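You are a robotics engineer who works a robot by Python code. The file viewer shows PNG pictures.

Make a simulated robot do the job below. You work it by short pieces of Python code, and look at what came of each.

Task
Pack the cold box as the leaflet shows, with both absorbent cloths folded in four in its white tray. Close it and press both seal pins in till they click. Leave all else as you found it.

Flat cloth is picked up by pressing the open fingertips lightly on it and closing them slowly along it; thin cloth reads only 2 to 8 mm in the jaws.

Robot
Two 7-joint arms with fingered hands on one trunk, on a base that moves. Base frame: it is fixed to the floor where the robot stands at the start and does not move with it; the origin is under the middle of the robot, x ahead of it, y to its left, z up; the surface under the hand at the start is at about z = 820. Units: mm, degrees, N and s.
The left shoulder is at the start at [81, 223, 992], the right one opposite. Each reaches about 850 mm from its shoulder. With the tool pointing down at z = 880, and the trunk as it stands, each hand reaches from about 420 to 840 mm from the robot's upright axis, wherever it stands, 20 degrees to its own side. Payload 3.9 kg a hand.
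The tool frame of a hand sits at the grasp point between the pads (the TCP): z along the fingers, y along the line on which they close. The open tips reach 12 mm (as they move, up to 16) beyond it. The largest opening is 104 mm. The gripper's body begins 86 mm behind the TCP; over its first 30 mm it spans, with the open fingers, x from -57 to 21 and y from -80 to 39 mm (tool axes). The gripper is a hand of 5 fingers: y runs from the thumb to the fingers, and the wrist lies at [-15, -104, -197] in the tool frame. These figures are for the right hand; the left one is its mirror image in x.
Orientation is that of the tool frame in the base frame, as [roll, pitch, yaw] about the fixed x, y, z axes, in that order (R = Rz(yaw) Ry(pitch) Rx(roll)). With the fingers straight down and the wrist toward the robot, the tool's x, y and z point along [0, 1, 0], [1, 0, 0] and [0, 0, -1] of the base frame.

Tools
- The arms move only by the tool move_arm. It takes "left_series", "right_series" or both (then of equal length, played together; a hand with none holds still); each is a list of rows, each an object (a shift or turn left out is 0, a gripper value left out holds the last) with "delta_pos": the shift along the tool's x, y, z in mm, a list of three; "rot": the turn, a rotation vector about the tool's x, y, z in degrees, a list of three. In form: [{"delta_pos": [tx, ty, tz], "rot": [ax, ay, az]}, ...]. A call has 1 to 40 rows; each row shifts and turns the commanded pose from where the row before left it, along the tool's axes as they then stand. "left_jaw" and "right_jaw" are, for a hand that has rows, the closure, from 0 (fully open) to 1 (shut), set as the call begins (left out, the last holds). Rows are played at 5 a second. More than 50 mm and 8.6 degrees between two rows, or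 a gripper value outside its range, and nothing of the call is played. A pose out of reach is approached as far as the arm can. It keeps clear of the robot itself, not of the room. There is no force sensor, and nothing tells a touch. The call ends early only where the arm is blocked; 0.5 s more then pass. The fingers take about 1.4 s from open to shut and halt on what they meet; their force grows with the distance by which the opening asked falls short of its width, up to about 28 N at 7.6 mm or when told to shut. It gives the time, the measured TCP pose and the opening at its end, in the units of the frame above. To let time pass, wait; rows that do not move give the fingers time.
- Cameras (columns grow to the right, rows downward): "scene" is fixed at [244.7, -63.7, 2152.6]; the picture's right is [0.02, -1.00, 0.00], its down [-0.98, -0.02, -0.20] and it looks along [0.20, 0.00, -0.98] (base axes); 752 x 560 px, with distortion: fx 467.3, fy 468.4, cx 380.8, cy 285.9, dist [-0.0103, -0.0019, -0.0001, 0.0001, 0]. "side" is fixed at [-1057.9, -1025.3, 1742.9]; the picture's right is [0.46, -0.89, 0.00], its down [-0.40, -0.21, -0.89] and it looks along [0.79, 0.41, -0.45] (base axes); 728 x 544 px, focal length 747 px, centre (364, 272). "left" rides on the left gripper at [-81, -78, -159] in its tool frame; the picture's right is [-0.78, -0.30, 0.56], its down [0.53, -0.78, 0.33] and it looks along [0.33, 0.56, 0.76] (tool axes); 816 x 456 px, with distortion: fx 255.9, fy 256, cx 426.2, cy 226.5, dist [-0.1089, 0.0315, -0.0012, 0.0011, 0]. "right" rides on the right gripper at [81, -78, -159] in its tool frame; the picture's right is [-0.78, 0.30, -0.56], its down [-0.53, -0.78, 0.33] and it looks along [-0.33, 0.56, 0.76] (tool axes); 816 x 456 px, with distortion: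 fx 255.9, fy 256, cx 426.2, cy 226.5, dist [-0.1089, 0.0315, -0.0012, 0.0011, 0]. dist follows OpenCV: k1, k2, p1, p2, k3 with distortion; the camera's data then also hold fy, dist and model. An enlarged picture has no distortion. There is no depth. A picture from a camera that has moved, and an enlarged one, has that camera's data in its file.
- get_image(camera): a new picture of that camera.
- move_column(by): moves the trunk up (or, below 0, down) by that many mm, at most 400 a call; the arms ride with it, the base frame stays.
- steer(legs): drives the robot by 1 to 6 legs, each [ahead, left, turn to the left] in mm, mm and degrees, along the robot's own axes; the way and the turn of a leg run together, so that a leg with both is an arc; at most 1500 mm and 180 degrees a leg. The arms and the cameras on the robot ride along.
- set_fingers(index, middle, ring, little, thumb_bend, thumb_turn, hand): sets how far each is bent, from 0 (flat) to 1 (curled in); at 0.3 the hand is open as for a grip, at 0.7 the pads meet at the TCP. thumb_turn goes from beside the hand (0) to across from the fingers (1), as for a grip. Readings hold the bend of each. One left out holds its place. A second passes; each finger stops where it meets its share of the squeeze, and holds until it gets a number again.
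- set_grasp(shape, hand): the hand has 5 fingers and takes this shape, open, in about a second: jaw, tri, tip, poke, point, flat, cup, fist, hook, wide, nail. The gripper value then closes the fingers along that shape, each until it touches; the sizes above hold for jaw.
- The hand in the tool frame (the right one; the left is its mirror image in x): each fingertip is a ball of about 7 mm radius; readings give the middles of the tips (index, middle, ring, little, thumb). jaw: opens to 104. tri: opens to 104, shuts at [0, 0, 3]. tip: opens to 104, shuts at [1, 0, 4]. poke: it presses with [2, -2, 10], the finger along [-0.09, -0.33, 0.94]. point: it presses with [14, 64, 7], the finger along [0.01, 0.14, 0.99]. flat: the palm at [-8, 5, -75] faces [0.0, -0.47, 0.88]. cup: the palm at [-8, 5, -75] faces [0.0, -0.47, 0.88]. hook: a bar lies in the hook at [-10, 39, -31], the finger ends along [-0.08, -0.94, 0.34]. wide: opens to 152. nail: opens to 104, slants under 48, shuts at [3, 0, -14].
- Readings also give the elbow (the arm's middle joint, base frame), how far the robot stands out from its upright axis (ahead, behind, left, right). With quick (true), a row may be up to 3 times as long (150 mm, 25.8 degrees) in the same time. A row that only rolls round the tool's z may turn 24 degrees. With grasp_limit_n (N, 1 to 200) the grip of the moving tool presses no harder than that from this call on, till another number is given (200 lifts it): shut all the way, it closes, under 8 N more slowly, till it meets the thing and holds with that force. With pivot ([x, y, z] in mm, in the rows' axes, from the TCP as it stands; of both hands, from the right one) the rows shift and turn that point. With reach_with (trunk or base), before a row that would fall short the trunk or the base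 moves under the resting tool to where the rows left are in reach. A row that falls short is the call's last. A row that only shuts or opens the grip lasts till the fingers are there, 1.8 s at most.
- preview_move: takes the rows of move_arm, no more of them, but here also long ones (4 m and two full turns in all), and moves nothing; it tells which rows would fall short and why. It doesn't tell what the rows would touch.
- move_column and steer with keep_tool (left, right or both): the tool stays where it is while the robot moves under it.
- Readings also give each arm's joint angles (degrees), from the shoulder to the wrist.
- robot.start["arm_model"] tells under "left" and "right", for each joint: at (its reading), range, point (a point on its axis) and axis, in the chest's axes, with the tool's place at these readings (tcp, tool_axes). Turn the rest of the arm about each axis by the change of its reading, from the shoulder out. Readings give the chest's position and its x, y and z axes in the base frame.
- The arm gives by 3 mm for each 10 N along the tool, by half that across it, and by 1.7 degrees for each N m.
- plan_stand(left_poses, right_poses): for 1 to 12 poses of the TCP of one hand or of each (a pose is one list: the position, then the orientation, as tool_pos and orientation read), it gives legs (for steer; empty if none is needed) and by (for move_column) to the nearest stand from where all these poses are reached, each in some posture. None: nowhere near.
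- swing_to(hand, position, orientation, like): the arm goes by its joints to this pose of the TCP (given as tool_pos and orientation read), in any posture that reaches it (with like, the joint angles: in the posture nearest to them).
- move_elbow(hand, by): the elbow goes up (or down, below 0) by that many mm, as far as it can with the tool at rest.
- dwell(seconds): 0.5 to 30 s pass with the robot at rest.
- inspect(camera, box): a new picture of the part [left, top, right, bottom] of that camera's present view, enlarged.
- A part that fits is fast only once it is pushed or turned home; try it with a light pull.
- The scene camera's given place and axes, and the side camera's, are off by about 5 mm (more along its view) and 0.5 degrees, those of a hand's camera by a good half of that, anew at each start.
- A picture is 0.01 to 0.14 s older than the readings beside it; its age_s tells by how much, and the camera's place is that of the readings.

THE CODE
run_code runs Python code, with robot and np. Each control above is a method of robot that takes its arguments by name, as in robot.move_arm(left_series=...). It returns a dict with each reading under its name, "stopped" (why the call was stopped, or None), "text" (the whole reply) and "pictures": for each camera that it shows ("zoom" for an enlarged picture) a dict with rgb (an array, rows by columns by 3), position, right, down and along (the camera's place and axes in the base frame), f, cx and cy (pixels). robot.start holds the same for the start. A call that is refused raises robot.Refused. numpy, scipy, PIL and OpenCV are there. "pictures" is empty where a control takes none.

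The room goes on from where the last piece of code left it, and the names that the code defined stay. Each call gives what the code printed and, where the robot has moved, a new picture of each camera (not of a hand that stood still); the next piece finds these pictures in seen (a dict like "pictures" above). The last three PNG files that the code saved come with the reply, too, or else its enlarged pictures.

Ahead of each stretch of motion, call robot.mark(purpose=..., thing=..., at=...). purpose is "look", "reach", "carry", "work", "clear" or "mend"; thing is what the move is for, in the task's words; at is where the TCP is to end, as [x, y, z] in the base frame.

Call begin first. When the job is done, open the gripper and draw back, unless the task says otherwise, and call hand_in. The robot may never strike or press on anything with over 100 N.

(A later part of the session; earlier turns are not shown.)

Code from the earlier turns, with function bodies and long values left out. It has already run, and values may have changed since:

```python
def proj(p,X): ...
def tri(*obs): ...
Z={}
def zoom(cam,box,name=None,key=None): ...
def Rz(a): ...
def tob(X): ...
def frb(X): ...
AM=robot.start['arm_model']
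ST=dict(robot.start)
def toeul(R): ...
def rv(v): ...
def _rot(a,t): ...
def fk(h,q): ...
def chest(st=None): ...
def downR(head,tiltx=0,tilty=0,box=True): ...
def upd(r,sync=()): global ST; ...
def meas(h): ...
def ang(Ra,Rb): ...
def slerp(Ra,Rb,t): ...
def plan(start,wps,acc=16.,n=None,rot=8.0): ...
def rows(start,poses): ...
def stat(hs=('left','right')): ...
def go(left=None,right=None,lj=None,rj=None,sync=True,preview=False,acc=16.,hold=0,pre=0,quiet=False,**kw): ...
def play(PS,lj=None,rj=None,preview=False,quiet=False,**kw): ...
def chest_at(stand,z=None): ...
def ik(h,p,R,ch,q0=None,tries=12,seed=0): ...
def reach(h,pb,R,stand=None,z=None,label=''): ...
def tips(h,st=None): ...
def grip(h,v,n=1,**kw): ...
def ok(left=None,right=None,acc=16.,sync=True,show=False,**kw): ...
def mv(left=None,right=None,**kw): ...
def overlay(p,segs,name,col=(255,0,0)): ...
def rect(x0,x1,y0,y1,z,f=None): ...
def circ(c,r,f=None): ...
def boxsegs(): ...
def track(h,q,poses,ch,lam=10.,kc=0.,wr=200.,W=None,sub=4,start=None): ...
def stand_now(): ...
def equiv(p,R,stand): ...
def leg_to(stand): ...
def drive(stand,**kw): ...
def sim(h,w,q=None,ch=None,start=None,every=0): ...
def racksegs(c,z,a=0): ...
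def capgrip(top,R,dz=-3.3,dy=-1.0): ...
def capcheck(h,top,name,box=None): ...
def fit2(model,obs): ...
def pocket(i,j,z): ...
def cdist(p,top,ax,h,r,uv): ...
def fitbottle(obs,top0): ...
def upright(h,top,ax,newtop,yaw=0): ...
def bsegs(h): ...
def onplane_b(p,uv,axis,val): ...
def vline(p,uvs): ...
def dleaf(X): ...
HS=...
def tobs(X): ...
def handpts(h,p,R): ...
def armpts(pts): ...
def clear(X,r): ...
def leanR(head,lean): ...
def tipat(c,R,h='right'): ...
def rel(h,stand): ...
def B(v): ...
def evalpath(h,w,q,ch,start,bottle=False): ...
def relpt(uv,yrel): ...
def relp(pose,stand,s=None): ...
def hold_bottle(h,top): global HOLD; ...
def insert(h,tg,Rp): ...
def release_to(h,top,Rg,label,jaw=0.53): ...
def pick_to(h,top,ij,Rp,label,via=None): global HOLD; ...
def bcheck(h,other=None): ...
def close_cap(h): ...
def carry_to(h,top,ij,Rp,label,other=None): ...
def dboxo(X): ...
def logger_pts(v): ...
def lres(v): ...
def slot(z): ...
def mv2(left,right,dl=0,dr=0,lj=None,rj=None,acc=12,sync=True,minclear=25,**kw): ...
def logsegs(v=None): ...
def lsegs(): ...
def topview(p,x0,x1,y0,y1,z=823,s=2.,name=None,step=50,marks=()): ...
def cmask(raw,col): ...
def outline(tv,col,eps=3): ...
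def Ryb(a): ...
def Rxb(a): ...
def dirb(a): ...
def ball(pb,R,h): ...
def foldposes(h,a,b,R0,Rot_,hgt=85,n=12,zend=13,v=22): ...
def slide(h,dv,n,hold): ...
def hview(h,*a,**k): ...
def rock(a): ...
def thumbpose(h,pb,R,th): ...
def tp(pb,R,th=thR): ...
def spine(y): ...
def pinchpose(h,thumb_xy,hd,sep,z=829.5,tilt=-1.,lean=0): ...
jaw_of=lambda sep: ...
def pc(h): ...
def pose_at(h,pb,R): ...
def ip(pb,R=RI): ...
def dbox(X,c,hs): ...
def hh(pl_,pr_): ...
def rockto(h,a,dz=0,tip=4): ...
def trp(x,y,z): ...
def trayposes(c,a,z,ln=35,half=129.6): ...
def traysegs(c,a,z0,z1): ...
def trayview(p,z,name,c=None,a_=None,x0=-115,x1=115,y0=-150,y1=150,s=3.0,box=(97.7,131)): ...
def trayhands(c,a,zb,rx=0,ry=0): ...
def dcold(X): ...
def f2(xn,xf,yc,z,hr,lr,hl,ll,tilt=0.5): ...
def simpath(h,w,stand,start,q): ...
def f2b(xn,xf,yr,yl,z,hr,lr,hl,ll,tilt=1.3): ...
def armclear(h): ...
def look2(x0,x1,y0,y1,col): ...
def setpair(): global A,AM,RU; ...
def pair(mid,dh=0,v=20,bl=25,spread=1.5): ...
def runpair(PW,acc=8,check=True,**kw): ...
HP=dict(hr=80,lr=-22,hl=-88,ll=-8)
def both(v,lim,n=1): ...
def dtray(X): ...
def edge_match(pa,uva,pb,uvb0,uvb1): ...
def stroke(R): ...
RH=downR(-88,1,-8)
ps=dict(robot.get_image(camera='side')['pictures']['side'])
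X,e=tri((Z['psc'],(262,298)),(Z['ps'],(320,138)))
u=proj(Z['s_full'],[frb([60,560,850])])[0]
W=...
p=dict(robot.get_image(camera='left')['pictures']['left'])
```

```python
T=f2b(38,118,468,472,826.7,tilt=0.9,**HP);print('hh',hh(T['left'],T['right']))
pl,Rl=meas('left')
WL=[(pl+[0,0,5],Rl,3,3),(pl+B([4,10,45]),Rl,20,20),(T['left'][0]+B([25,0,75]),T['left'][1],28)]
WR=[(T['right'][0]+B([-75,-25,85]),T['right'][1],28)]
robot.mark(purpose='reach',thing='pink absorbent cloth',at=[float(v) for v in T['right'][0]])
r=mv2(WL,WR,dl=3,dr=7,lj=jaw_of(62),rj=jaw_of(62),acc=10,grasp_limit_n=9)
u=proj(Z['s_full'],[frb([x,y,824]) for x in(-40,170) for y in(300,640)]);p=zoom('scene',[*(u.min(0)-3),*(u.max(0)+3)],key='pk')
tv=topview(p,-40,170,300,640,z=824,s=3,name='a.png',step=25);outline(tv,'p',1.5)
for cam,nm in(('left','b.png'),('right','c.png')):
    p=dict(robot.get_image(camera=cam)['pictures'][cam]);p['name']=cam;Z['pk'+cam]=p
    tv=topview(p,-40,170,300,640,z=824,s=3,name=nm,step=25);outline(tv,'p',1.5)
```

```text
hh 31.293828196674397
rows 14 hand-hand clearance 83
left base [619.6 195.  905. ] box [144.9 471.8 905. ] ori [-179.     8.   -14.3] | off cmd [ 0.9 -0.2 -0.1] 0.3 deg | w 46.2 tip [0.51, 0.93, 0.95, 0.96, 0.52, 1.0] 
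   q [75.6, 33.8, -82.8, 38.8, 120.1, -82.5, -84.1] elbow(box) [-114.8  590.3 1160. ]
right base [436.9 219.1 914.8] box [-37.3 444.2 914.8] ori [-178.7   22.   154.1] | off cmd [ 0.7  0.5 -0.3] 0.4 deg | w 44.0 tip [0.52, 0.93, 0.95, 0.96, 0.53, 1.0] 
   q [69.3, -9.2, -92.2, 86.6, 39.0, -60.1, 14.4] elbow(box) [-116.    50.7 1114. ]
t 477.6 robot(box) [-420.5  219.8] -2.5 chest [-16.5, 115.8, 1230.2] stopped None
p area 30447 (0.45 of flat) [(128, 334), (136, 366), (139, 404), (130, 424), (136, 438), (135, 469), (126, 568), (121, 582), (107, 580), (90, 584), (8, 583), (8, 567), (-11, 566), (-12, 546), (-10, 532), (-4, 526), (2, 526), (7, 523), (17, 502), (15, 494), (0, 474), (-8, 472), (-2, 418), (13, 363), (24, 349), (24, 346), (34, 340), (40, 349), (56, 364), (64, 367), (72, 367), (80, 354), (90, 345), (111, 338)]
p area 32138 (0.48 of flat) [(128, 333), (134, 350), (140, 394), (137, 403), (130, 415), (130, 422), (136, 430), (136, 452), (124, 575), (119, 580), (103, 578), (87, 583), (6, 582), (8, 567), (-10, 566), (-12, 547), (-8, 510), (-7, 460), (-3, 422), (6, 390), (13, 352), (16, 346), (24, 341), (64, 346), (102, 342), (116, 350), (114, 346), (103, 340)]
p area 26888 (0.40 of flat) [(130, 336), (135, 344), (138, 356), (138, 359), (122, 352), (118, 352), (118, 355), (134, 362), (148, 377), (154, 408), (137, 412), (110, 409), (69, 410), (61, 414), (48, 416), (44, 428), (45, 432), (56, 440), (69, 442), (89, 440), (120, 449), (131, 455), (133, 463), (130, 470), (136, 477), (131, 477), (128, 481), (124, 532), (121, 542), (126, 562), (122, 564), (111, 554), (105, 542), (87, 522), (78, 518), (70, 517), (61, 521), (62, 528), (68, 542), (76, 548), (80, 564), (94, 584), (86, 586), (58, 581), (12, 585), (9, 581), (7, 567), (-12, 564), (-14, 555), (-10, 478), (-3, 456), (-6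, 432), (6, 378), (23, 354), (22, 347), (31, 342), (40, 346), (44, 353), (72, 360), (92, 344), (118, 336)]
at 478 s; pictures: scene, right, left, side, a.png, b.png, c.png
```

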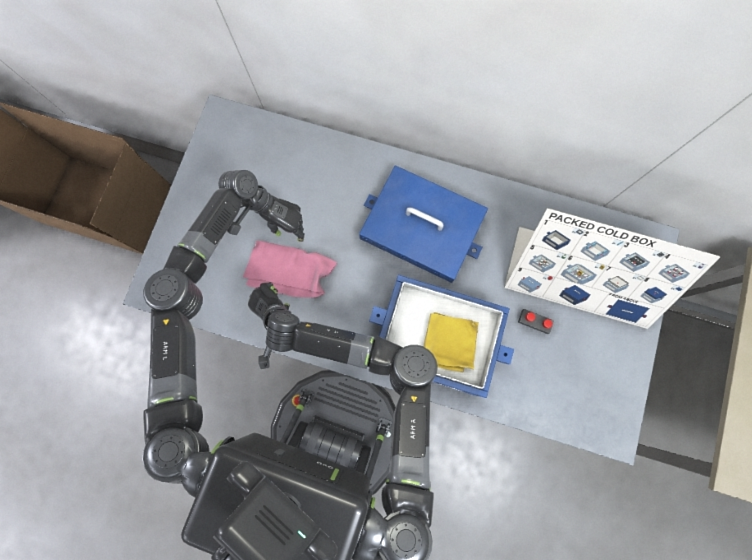

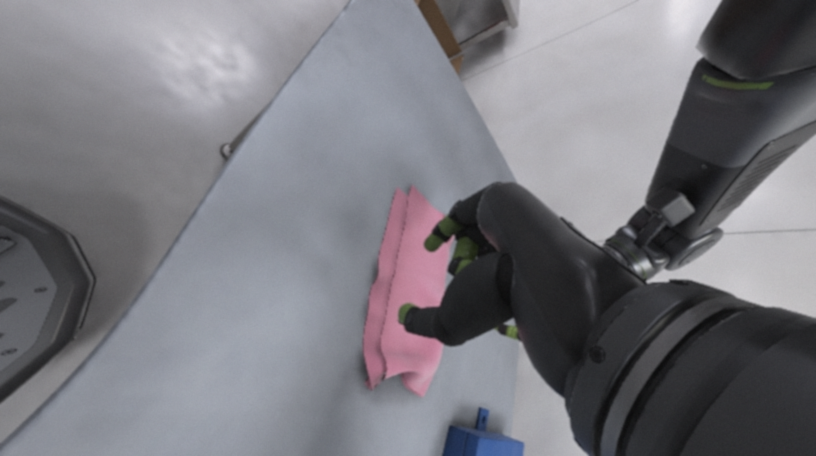

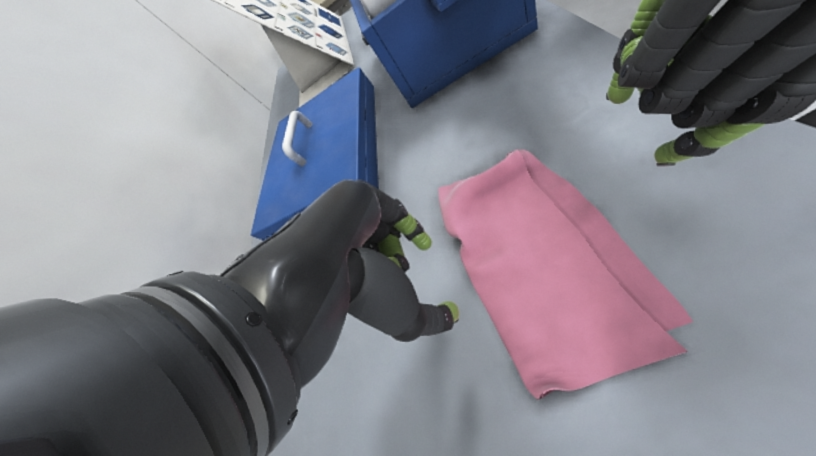

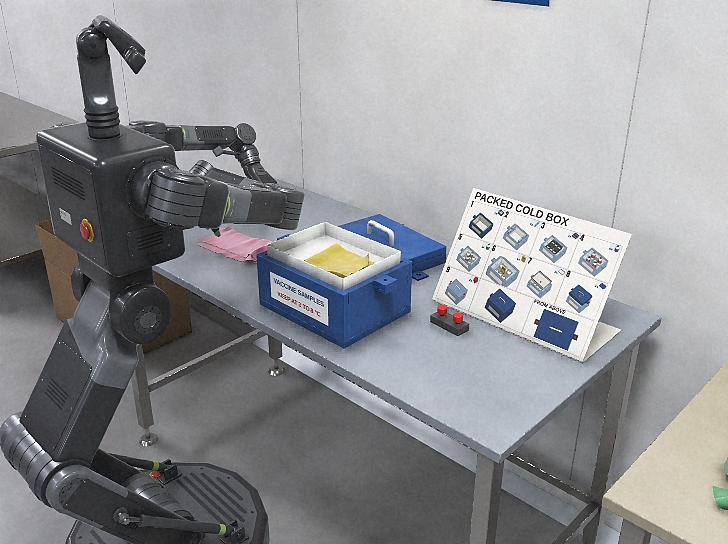

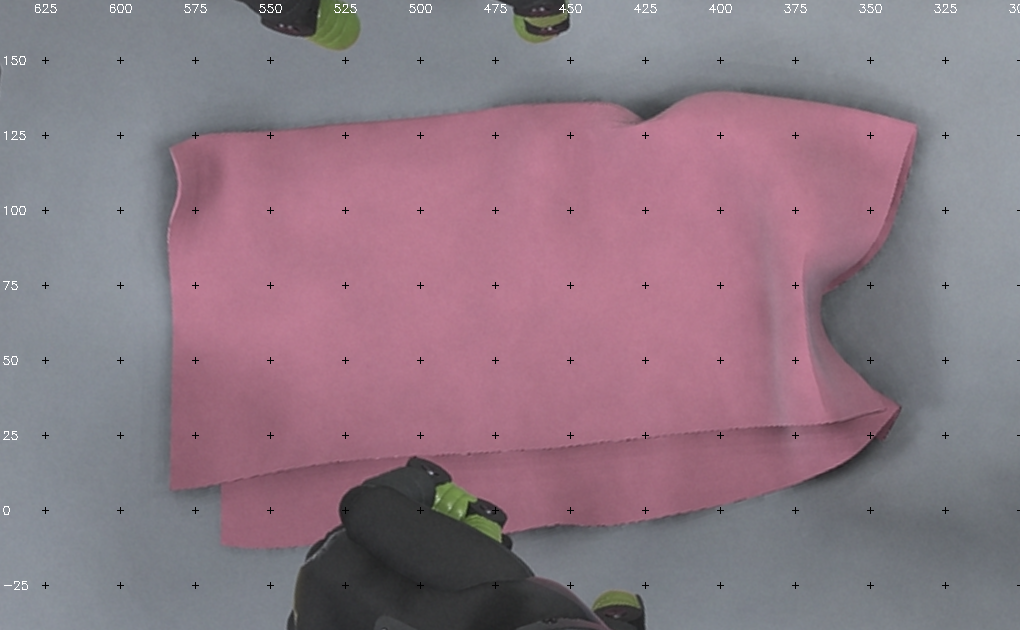

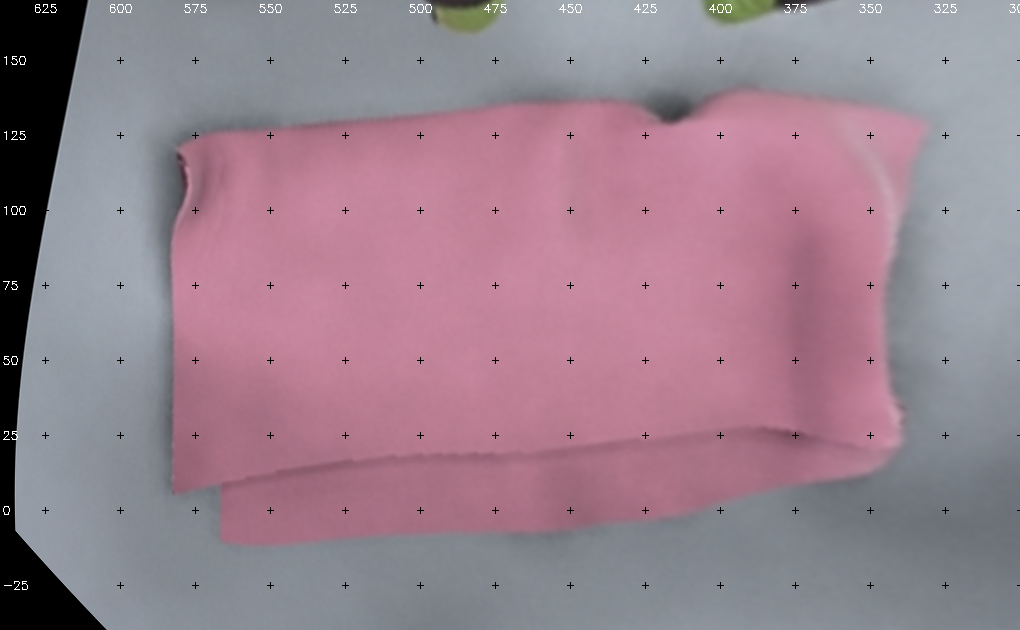

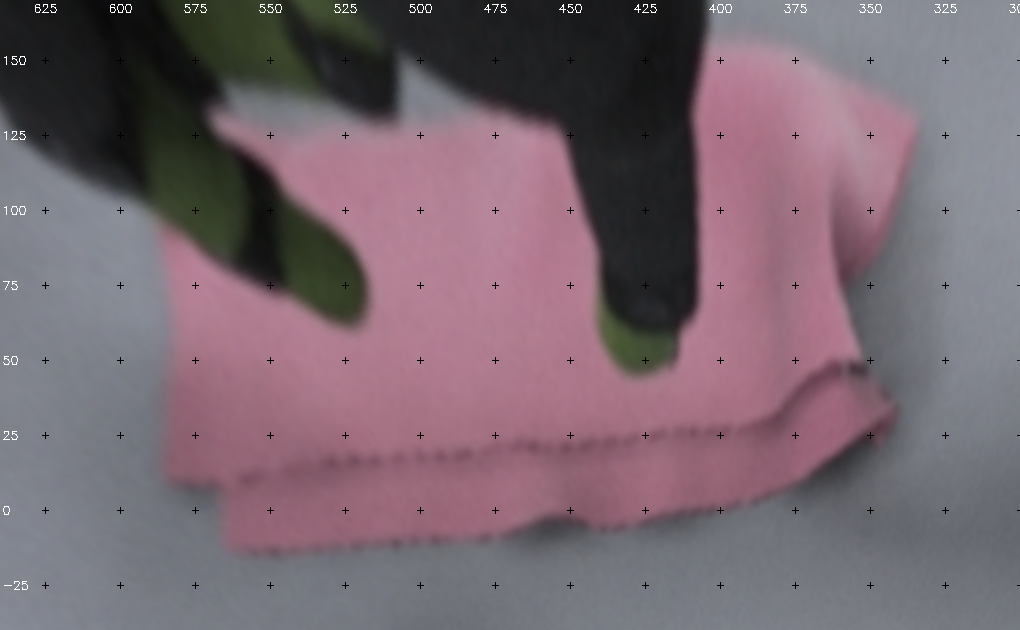

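```python
for hr,lr in[(80,-22),(90,-24),(94,-26),(94,-30)]:
    T=f2b(38,118,462,468,826.7,tilt=0.9,hr=hr,lr=lr,hl=-85.6,ll=-8)
    print(hr,lr,'hh %.0f'%hh(T['left'],T['right']))
    q={}
    for h in T:q[h],_=simpath(h,[(T[h][0]+[0,0,30],T[h][1],25),(T[h][0],T[h][1],8)],tuple(stand_now()),meas(h),ST[h+'_joint angles'])
    mid=np.array([78,465,826.7])
    def pr_(m,dh):return {h:(frb(m)+Rz(dh)@(T[h][0]-frb(mid)),Rz(dh)@T[h][1],20,20) for h in T}
    PWt=[pr_([78,465,975],0),pr_([0,230,1040],-4.4),pr_([0,130,1036],-4.4),pr_([0,40,980],-4.4),pr_([0,0,975],-4.4)]
    for h in T:simpath(h,[w[h] for w in PWt],tuple(stand_now()),T[h],q[h])
    print('   walls',[round((dtray(handpts(h,*PWt[-1][h][:2])[0])-HS[:,3]).min()) for h in T])
```

```text
80 -22 hh 31
   right n 9 hand-box 140 arm-box 43 err 0.1 margins [101.   7.  52.  55. 117.  57. 159.] end q [ 63. -16. -95.  57.  46. -41.  -3.] elb [-140.   96. 1090.]
   left n 7 hand-box 250 arm-box 360 err 0.0 margins [96. 55. 64. 35. 44. 33. 87.] end q [ 67.  34. -83.  41. 120. -74. -85.] elb [-133.  600. 1122.]
   right n 34 hand-box -24 arm-box 45 err 0.0 margins [ 89.   7.  52.  13.  89.  46. 144.] end q [ 71.  72. -82. 128.  75. -44. -28.] elb [-320. -312. 1196.]
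   left n 34 hand-box -24 arm-box 138 err 0.1 margins [82. 12. 58. 40. 44. 34. 88.] end q [ 83. -11. -89.  46. 110. -61. -36.] elb [ -88.  350. 1191.]
   walls [25, 10]
90 -24 hh 34
   right n 9 hand-box 127 arm-box 44 err 0.1 margins [101.   8.  50.  55. 108.  57. 154.] end q [ 64. -15. -97.  57.  56. -36. -18.] elb [-135.   87. 1094.]
   left n 7 hand-box 250 arm-box 360 err 0.0 margins [96. 55. 64. 35. 44. 33. 87.] end q [ 67.  34. -83.  41. 120. -74. -85.] elb [-133.  600. 1122.]
   right n 34 hand-box -24 arm-box 48 err 0.0 margins [ 87.   9.  51.  14.  77.  54. 125.] end q [ 74.  73. -86. 125.  87. -42. -47.] elb [-322. -314. 1202.]
   left n 34 hand-box -24 arm-box 138 err 0.1 margins [82. 12. 58. 40. 44. 34. 88.] end q [ 83. -11. -89.  46. 110. -61. -36.] elb [ -88.  350. 1191.]
   walls [30, 10]
94 -26 hh 37
   right n 9 hand-box 121 arm-box 43 err 0.1 margins [101.   9.  49.  55. 106.  57. 149.] end q [ 65. -14. -98.  57.  58. -34. -23.] elb [-133.   83. 1096.]
   left n 7 hand-box 250 arm-box 360 err 0.0 margins [96. 55. 64. 35. 44. 33. 87.] end q [ 67.  34. -83.  41. 120. -74. -85.] elb [-133.  600. 1122.]
   right n 34 hand-box -24 arm-box 47 err 0.0 margins [ 85.  10.  50.  14.  74.  58. 118.] end q [ 76.  74. -88. 125.  90. -40. -54.] elb [-325. -315. 1205.]
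   left n 34 hand-box -24 arm-box 138 err 0.1 margins [82. 12. 58. 40. 44. 34. 88.] end q [ 83. -11. -89.  46. 110. -61. -36.] elb [ -88.  350. 1191.]
   walls [26, 10]
94 -30 hh 41
   right n 9 hand-box 120 arm-box 40 err 0.1 margins [101.  10.  47.  58. 114.  57. 157.] end q [  65.  -13. -100.   60.   49.  -32.  -15.] elb [-132.   78. 1095.]
   left n 7 hand-box 250 arm-box 360 err 0.0 margins [96. 55. 64. 35. 44. 33. 87.] end q [ 67.  34. -83.  41. 120. -74. -85.] elb [-133.  600. 1122.]
   right n 34 hand-box -24 arm-box 44 err 0.0 margins [ 85.  10.  47.  12.  78.  58. 119.] end q [ 79.  75. -93. 127.  86. -35. -53.] elb [-333. -318. 1211.]
   left n 34 hand-box -24 arm-box 138 err 0.1 margins [82. 12. 58. 40. 44. 34. 88.] end q [ 83. -11. -89.  46. 110. -61. -36.] elb [ -88.  350. 1191.]
   walls [23, 10]
at 478 s; pictures: none, as the robot has not moved
```

```python
T=f2b(38,117,462,468,826.7,tilt=0.9,hr=94,lr=-24,hl=-85.6,ll=-8)
W={h:[(T[h][0]+[0,0,35],T[h][1],28,20),(T[h][0]+[0,0,13],T[h][1],12)] for h in T}
r=mv(left=W['left'],right=W['right']);print('armclear',armclear('right'))
for h in('left','right'):print(h,tobs(tips(h))[[0,4]].round(1))
look2(-30,160,320,600,'p')
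```

```text
left base [591.9 199.3 843.9] box [117.1 468.2 843.9] ori [-179.     8.2  -11.7] | off cmd [-0.7  0.7  0.8] 0.2 deg | w 46.2 tip [0.51, 0.93, 0.95, 0.96, 0.52, 1.0] 
   q [68.0, 37.7, -82.0, 47.1, 119.1, -73.7, -82.0] elbow(box) [-136.5  611.1 1130. ]
right base [512.8 216.3 843. ] box [ 36.4 462.6 843. ] ori [-179.1   23.9  168.3] | off cmd [-0.5  0.4 -0.1] 0.1 deg | w 44.0 tip [0.52, 0.93, 0.95, 0.96, 0.53, 1.0] 
   q [64.2, -13.8, -92.5, 58.5, 58.2, -38.2, -25.7] elbow(box) [-132.    77.3 1091. ]
t 480.0 robot(box) [-420.5  219.8] -2.5 chest [-16.5, 116.1, 1230.4] stopped None
armclear 41.54896820982704
left [[118.8 437.9 839.6]
 [114.7 500.5 842. ]]
right [[ 35.9 492.5 839.1]
 [ 40.5 431.9 840. ]]
p area 22886 (0.34 of flat) [(128, 333), (134, 352), (119, 347), (137, 359), (140, 371), (135, 388), (127, 399), (117, 432), (121, 437), (126, 438), (136, 429), (136, 468), (133, 485), (118, 486), (112, 495), (115, 504), (130, 509), (124, 578), (122, 581), (107, 579), (94, 583), (7, 582), (9, 567), (-10, 566), (-8, 501), (20, 502), (39, 496), (42, 487), (38, 478), (58, 470), (58, 456), (75, 445), (64, 410), (53, 388), (45, 340), (109, 339)]
p area 24742 (0.37 of flat) [(139, 348), (142, 358), (121, 348), (114, 352), (142, 367), (155, 380), (158, 394), (156, 428), (150, 435), (134, 438), (128, 443), (110, 442), (71, 430), (53, 430), (48, 434), (48, 441), (54, 448), (75, 452), (99, 467), (102, 490), (108, 505), (105, 509), (98, 508), (95, 510), (98, 518), (91, 522), (90, 548), (86, 549), (72, 532), (63, 508), (53, 499), (44, 499), (44, 511), (49, 519), (50, 533), (63, 561), (66, 578), (12, 587), (9, 582), (8, 565), (-12, 562), (-13, 542), (-9, 478), (-3, 458), (-5, 432), (4, 388), (10, 373), (24, 352), (22, 347), (34, 341), (44, 350), (43, 354), (48, 360), (50, 354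), (71, 361), (92, 343)]
p area 20331 (0.30 of flat) [(128, 334), (135, 361), (139, 404), (129, 424), (133, 432), (121, 431), (114, 442), (119, 449), (126, 450), (132, 465), (130, 508), (119, 497), (112, 498), (109, 503), (115, 524), (127, 541), (121, 582), (107, 580), (94, 583), (8, 583), (8, 566), (-12, 565), (-10, 517), (-2, 524), (18, 532), (40, 534), (48, 531), (56, 524), (67, 526), (80, 508), (70, 478), (66, 475), (58, 461), (58, 452), (50, 436), (47, 409), (35, 369), (29, 355), (21, 351), (24, 345), (34, 340), (51, 360), (59, 366), (70, 367), (90, 345)]
at 480 s; pictures: scene, right, left, side, t1.png, t2.png, c.png
```

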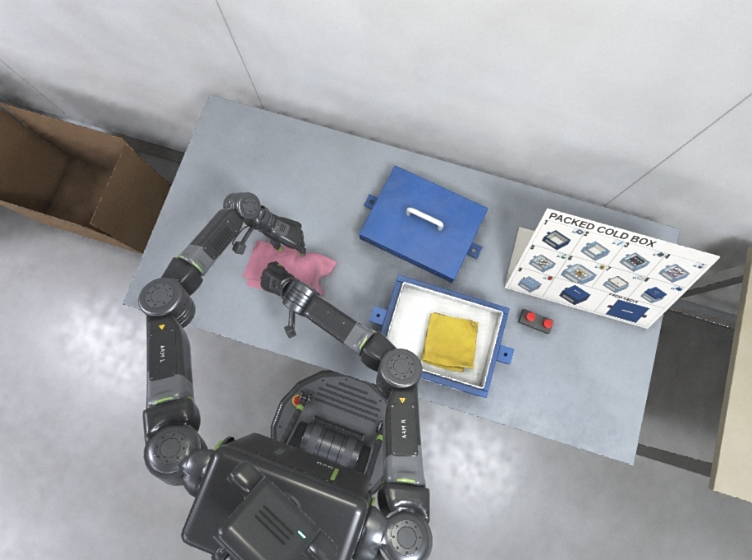

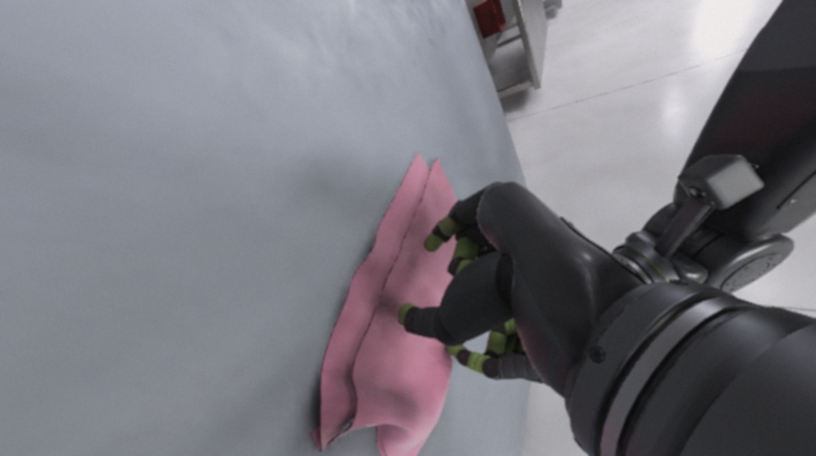

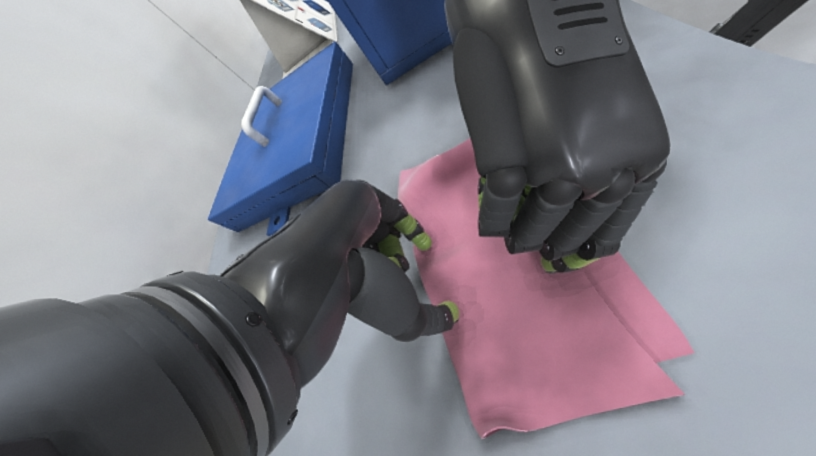

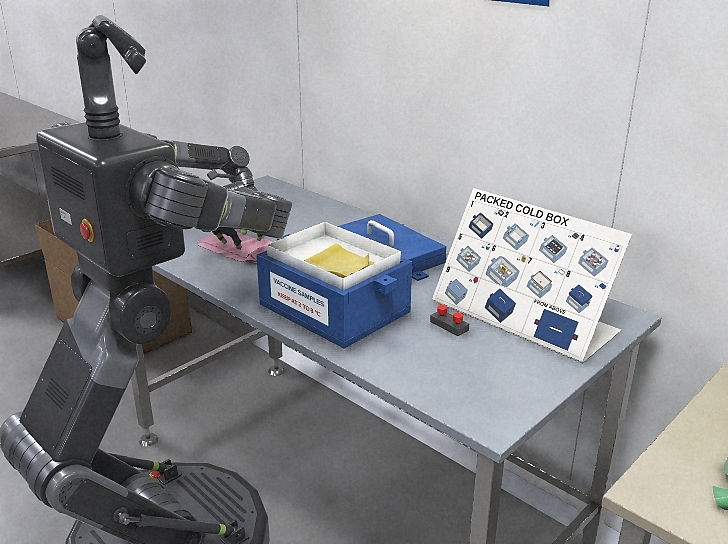

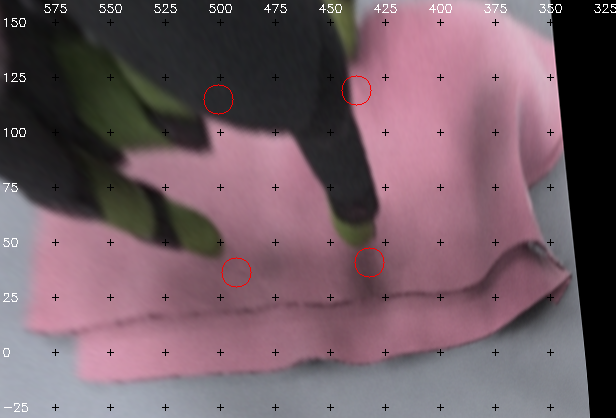

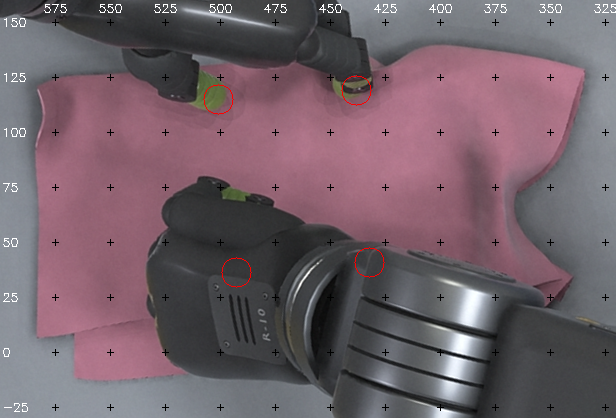

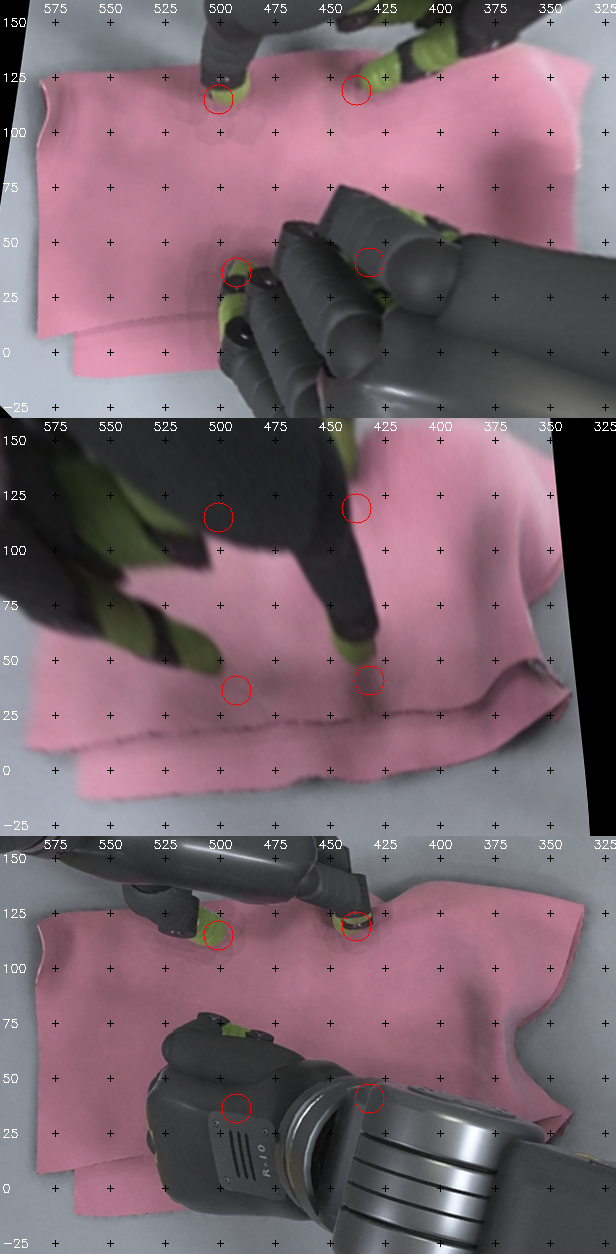

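```python
Tr=f2b(38,117,462.3,468,826.7,tilt=1.4,hr=94,lr=-24,hl=-85.6,ll=-8)['right']
robot.mark(purpose='work',thing='pink absorbent cloth',at=[float(v) for v in Tr[0]])
r=mv(left=[(T['left'][0],T['left'][1],7)],right=[(Tr[0],Tr[1],7)])
for h in('left','right'):print(h,tobs(tips(h))[[0,4]].round(1))
r=both(0.76,7.9)
look2(-30,160,320,600,'p')
```

```text
left base [593.1 197.5 833.2] box [118.8 466.8 833.2] ori [-179.3    8.1  -11.7] | off cmd [ 0.5 -1.1  3.1] 0.2 deg | w 46.4 tip [0.52, 0.93, 0.95, 0.96, 0.52, 1.0] 
   q [67.0, 35.9, -81.4, 43.7, 119.2, -73.9, -84.2] elbow(box) [-134.   602.4 1123. ]
right base [513.4 216.9 832.7] box [ 36.8 463.3 832.7] ori [-178.8   24.2  168.8] | off cmd [0.  0.7 2.6] 0.6 deg | w 43.8 tip [0.52, 0.93, 0.95, 0.96, 0.53, 1.0] 
   q [63.2, -14.8, -92.9, 56.0, 59.0, -37.1, -28.0] elbow(box) [-135.6   82.5 1087. ]
t 481.0 robot(box) [-420.5  219.7] -2.5 chest [-17.8, 115.7, 1230.6] stopped None
left [[120.5 436.5 829.1]
 [116.3 499.1 831.2]]
right [[ 37.7 492.9 828.8]
 [ 41.2 432.7 829.9]]
left [[118.1, 452.2, 829.7], [117.2, 484.1, 830.2]] sep 31.9
right [[36.3, 484.6, 829.6], [39.4, 443.8, 830.4]] sep 41.0
p area 19548 (0.29 of flat) [(136, 337), (140, 382), (122, 421), (113, 454), (128, 454), (134, 443), (134, 457), (139, 462), (132, 472), (119, 468), (110, 478), (114, 488), (117, 488), (119, 483), (118, 491), (120, 494), (130, 497), (130, 548), (127, 560), (108, 560), (89, 565), (9, 568), (11, 552), (-7, 553), (-8, 493), (3, 498), (33, 491), (43, 478), (55, 475), (58, 470), (58, 461), (74, 450), (62, 416), (52, 398), (45, 361), (72, 363), (90, 357), (108, 358), (97, 351), (98, 349)]
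p area 20035 (0.30 of flat) [(153, 354), (149, 407), (139, 437), (130, 451), (79, 449), (52, 444), (48, 449), (33, 449), (31, 452), (33, 458), (43, 468), (67, 470), (80, 477), (85, 492), (87, 508), (82, 508), (77, 523), (73, 525), (59, 503), (55, 491), (35, 484), (41, 500), (38, 508), (48, 528), (56, 560), (12, 568), (8, 547), (-10, 544), (-12, 519), (-10, 475), (4, 471), (-7, 463), (-8, 448), (2, 402), (22, 368), (16, 361), (29, 353), (55, 368), (66, 370), (85, 358), (101, 353), (122, 351)]
p area 16487 (0.24 of flat) [(132, 352), (138, 406), (138, 428), (134, 438), (124, 437), (116, 444), (111, 458), (116, 466), (127, 468), (124, 464), (129, 462), (130, 481), (128, 483), (122, 473), (111, 476), (108, 479), (121, 525), (126, 532), (125, 552), (121, 561), (105, 559), (92, 563), (8, 563), (8, 548), (-11, 547), (-11, 514), (-4, 522), (18, 531), (38, 532), (46, 529), (53, 521), (64, 524), (77, 502), (76, 494), (57, 460), (55, 445), (49, 436), (45, 403), (29, 358), (46, 368), (65, 371), (97, 353)]
at 482 s; pictures: scene, right, left, side, t1.png, t2.png, c.png
```

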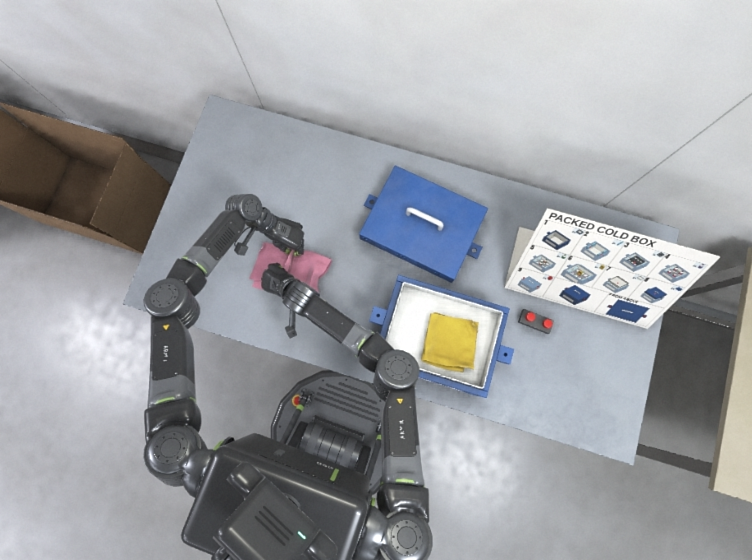

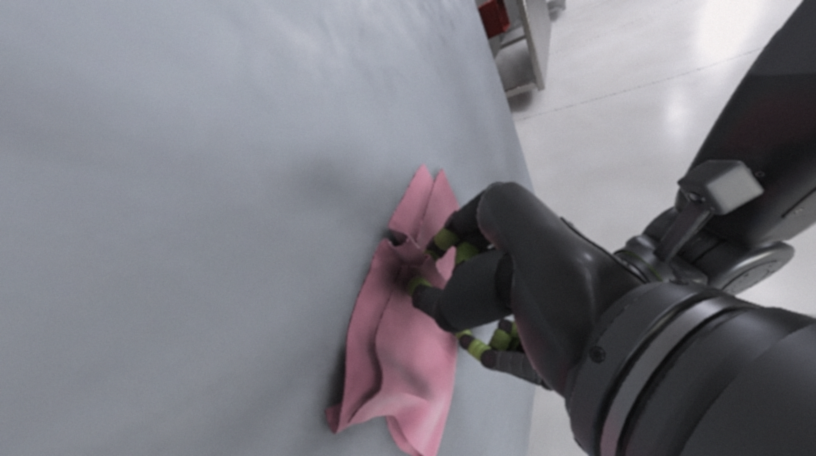

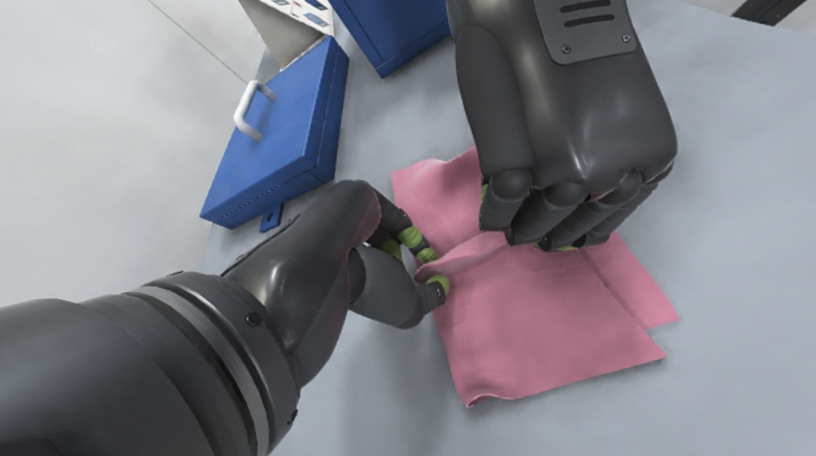

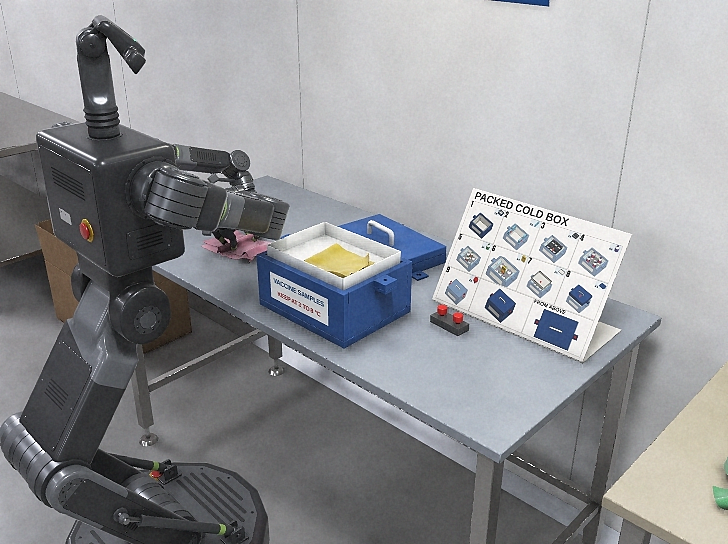

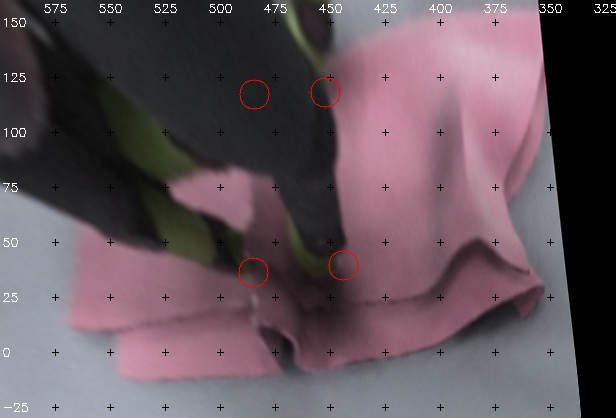

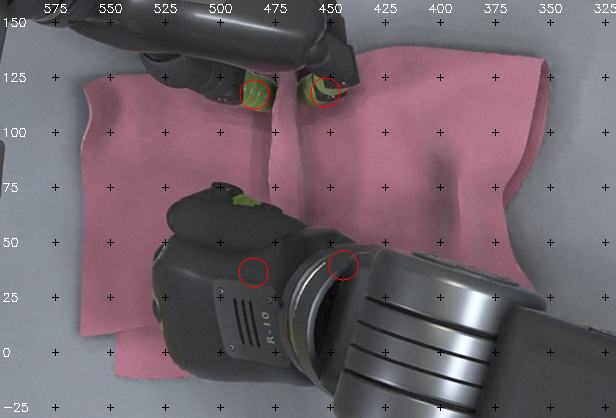

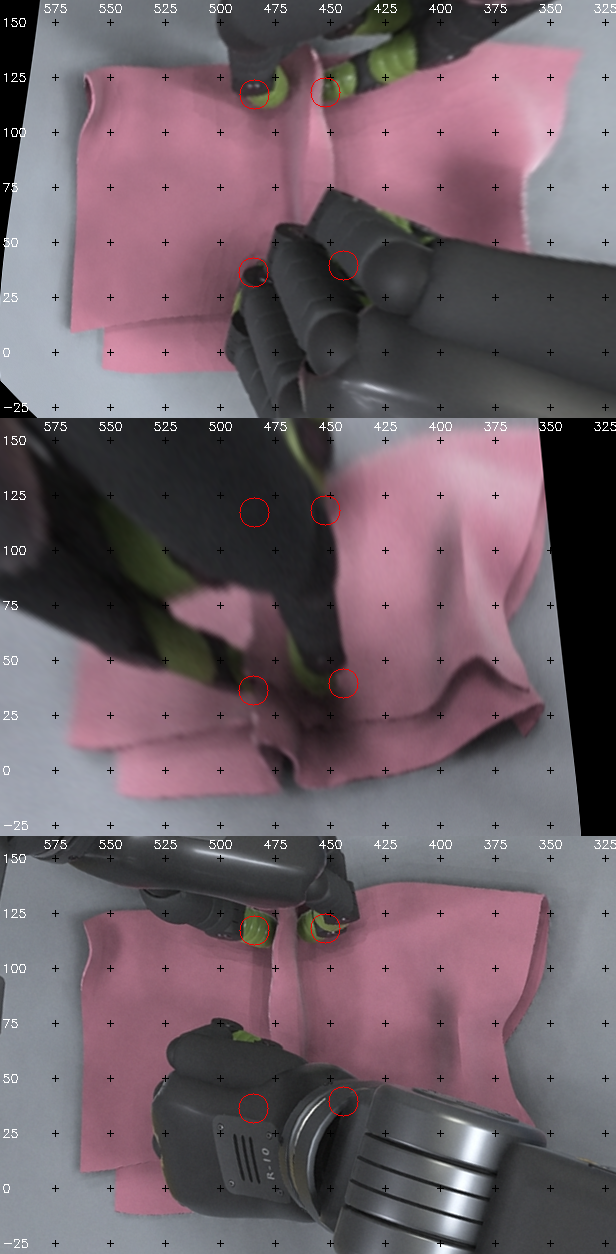

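```python
r=both(1.0,9)
look2(-30,160,320,600,'p')
```

```text
left [[116.9, 457.3, 829.8], [116.2, 476.3, 831.4]] sep 19.1
right [[36.7, 472.8, 829.3], [36.7, 454.1, 829.8]] sep 18.7
p area 18884 (0.28 of flat) [(136, 341), (140, 386), (131, 400), (131, 408), (122, 424), (112, 452), (128, 453), (133, 446), (134, 454), (139, 459), (134, 464), (118, 462), (110, 470), (111, 479), (129, 490), (128, 539), (122, 555), (104, 553), (88, 558), (8, 559), (9, 545), (-9, 545), (-8, 487), (4, 490), (35, 482), (43, 471), (56, 465), (57, 453), (72, 442), (52, 396), (46, 369), (48, 362), (71, 366), (87, 361), (99, 361), (102, 359), (97, 355), (98, 352)]
p area 19881 (0.29 of flat) [(155, 354), (153, 382), (148, 414), (136, 444), (129, 452), (117, 456), (99, 452), (80, 453), (50, 448), (47, 456), (41, 449), (32, 457), (40, 467), (81, 482), (88, 508), (75, 523), (55, 489), (34, 481), (39, 492), (39, 505), (48, 522), (51, 541), (58, 557), (12, 563), (8, 543), (-10, 542), (-12, 519), (-9, 471), (5, 471), (9, 468), (8, 464), (-3, 464), (-7, 451), (3, 403), (24, 371), (16, 362), (30, 354), (56, 368), (65, 370), (97, 355), (124, 352)]
p area 15868 (0.23 of flat) [(133, 353), (137, 384), (138, 427), (134, 440), (123, 439), (116, 446), (111, 458), (116, 468), (127, 468), (124, 465), (129, 462), (130, 483), (122, 471), (111, 473), (108, 476), (120, 512), (120, 521), (127, 531), (126, 545), (122, 557), (108, 554), (94, 558), (8, 559), (9, 544), (-10, 544), (-11, 514), (-3, 522), (18, 531), (44, 530), (53, 522), (65, 523), (77, 500), (57, 460), (54, 443), (49, 437), (45, 403), (29, 359), (44, 368), (65, 371), (96, 355)]
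at 483 s; pictures: scene, right, left, side, t1.png, t2.png, c.png
```

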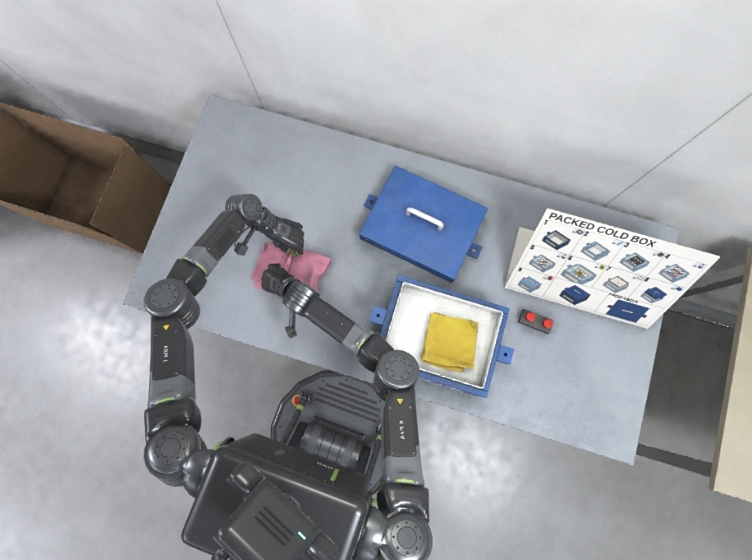

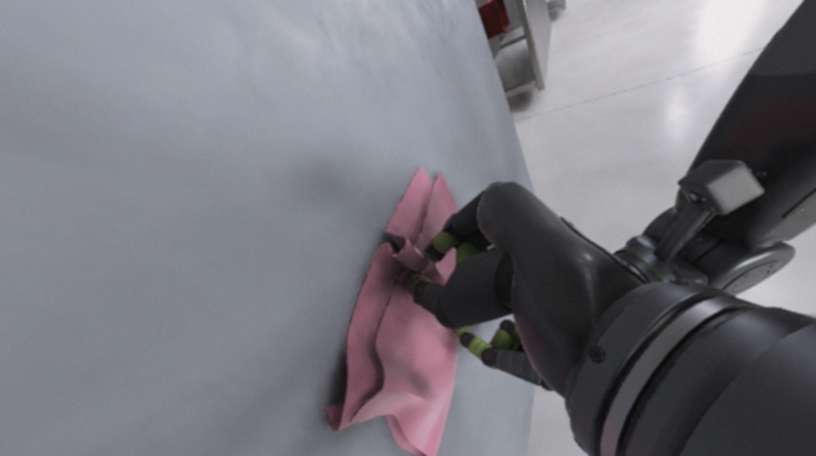

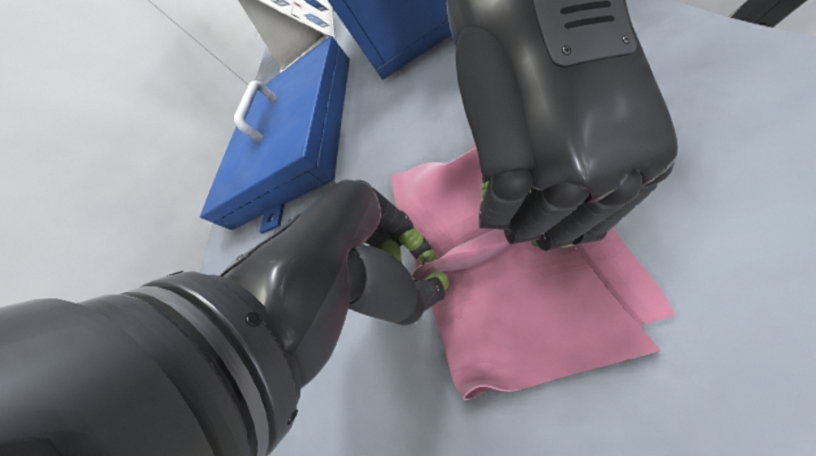

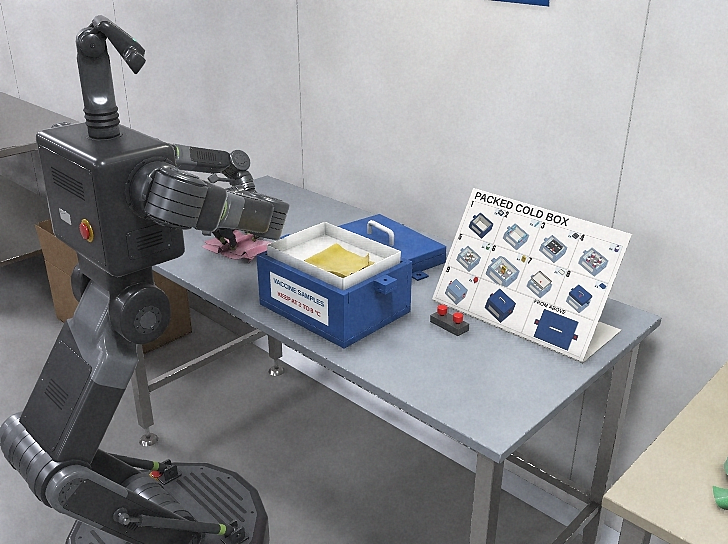

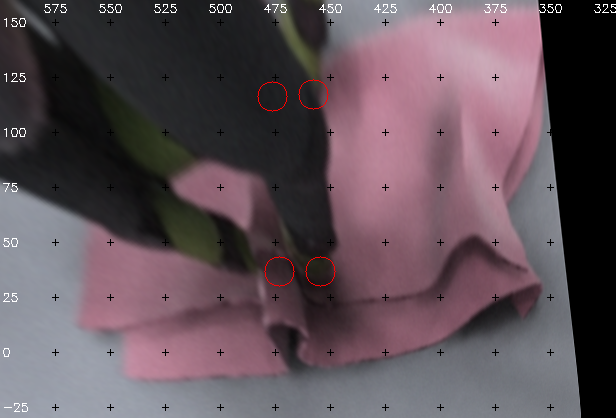

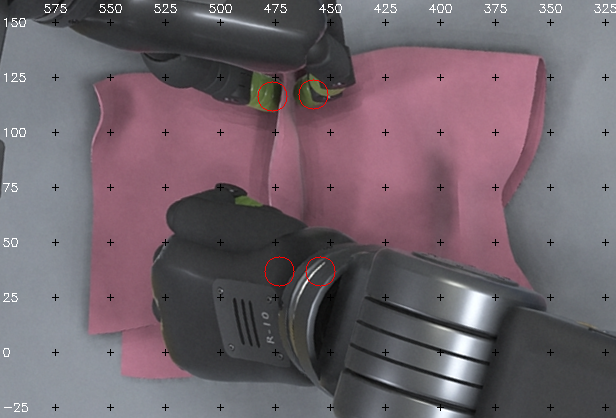

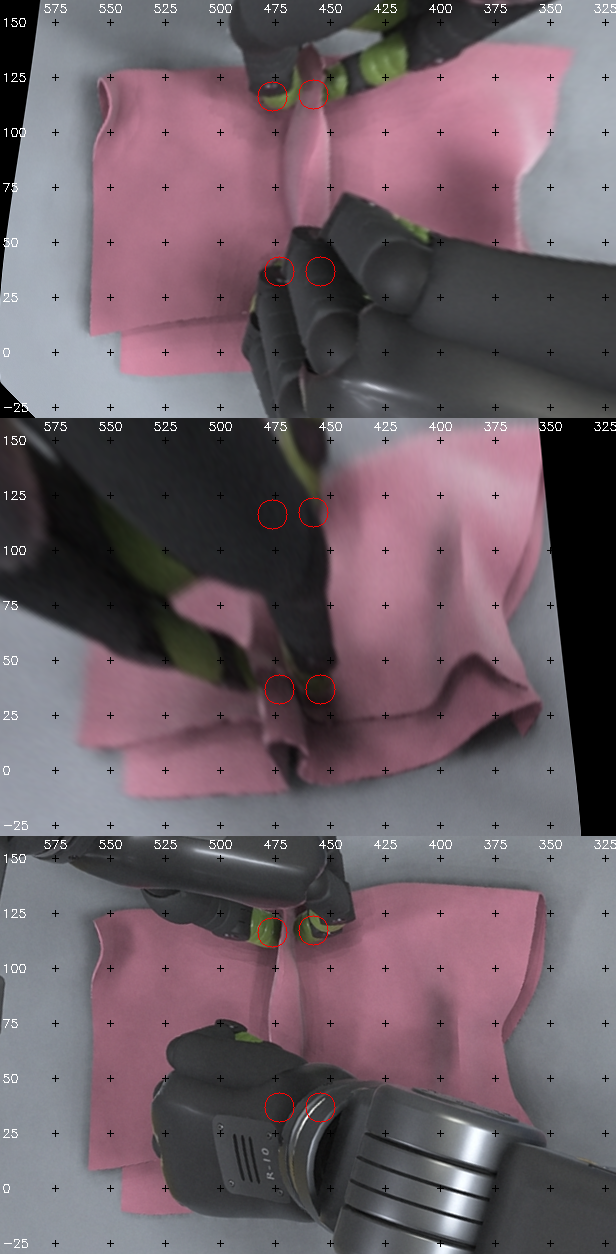

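```python
setpair()
DH=-3.0;X0=3
PW=[pair([AM[0],AM[1],AM[2]+20],0,8,10),pair([AM[0]-5,AM[1]-10,970],0,24,40),pair([25,330,1040],DH,30,50),pair([X0,250,1042],DH,22)]
robot.mark(purpose='carry',thing='pink absorbent cloth',at=[float(v) for v in pair([X0,-2,984],DH)['right'][0]])
r=runpair(PW,acc=8)
print(pc('left'),pc('right'))
c=(pc('left')+pc('right'))/2
u=proj(ps,[frb(c+[0,0,-60])])[0];zoom('side',[u[0]-60,u[1]-45,u[0]+60,u[1]+45],'a.png','ys')
zoom('right',[270,190,560,420],'b.png','yr');zoom('left',[330,190,620,420],'c.png','yl')
```

```text
{'left': array([116.5, 466.8, 830.6]), 'right': array([ 36.7, 463.4, 829.5])}
   left n 17 hand-box 77 arm-box 282 err 0.1 margins [83. 55. 64. 41. 45. 36. 88.] end q [ 87.  32. -83.  84. 114. -69. -35.] elb [-105.  586. 1215.]
   right n 17 hand-box 78 arm-box 42 err 0.0 margins [ 89.   9.  54.  24.  98.  53. 143.] end q [ 80.  28. -79. 120.  66. -62.  -8.] elb [-131. -150. 1185.]
left base [ 461.9    8.9 1041.9] box [  45.1  249.2 1041.9] ori [-179.     8.   -14.3] | off cmd [-0.2 -0.5 -1.5] 0.5 deg | w 8.6 tip [0.7, 1.0, 1.0, 1.0, 0.67, 1.0] 
   q [88.4, 33.5, -85.3, 86.5, 114.5, -67.3, -34.7] elbow(box) [-105.1  588.9 1221. ]
right base [ 381.7   33.  1043.3] box [ -38.6  250.1 1043.3] ori [-178.5   24.1  165.5] | off cmd [-0.9 -0.  -1.2] 0.5 deg | w 0.7 tip [0.68, 0.99, 1.0, 1.0, 0.7, 1.0] 
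   q [83.1, 26.8, -81.6, 120.5, 65.3, -61.1, -4.9] elbow(box) [-124.1 -151.5 1194. ]
t 487.6 robot(box) [-420.5  219.8] -2.5 chest [-17.2, 113.9, 1229.6] stopped None
[  43.1  249.1 1039.3] [ -37.7  250.4 1040. ]
at 489 s; pictures: scene, right, left, side, a.png, b.png, c.png
```

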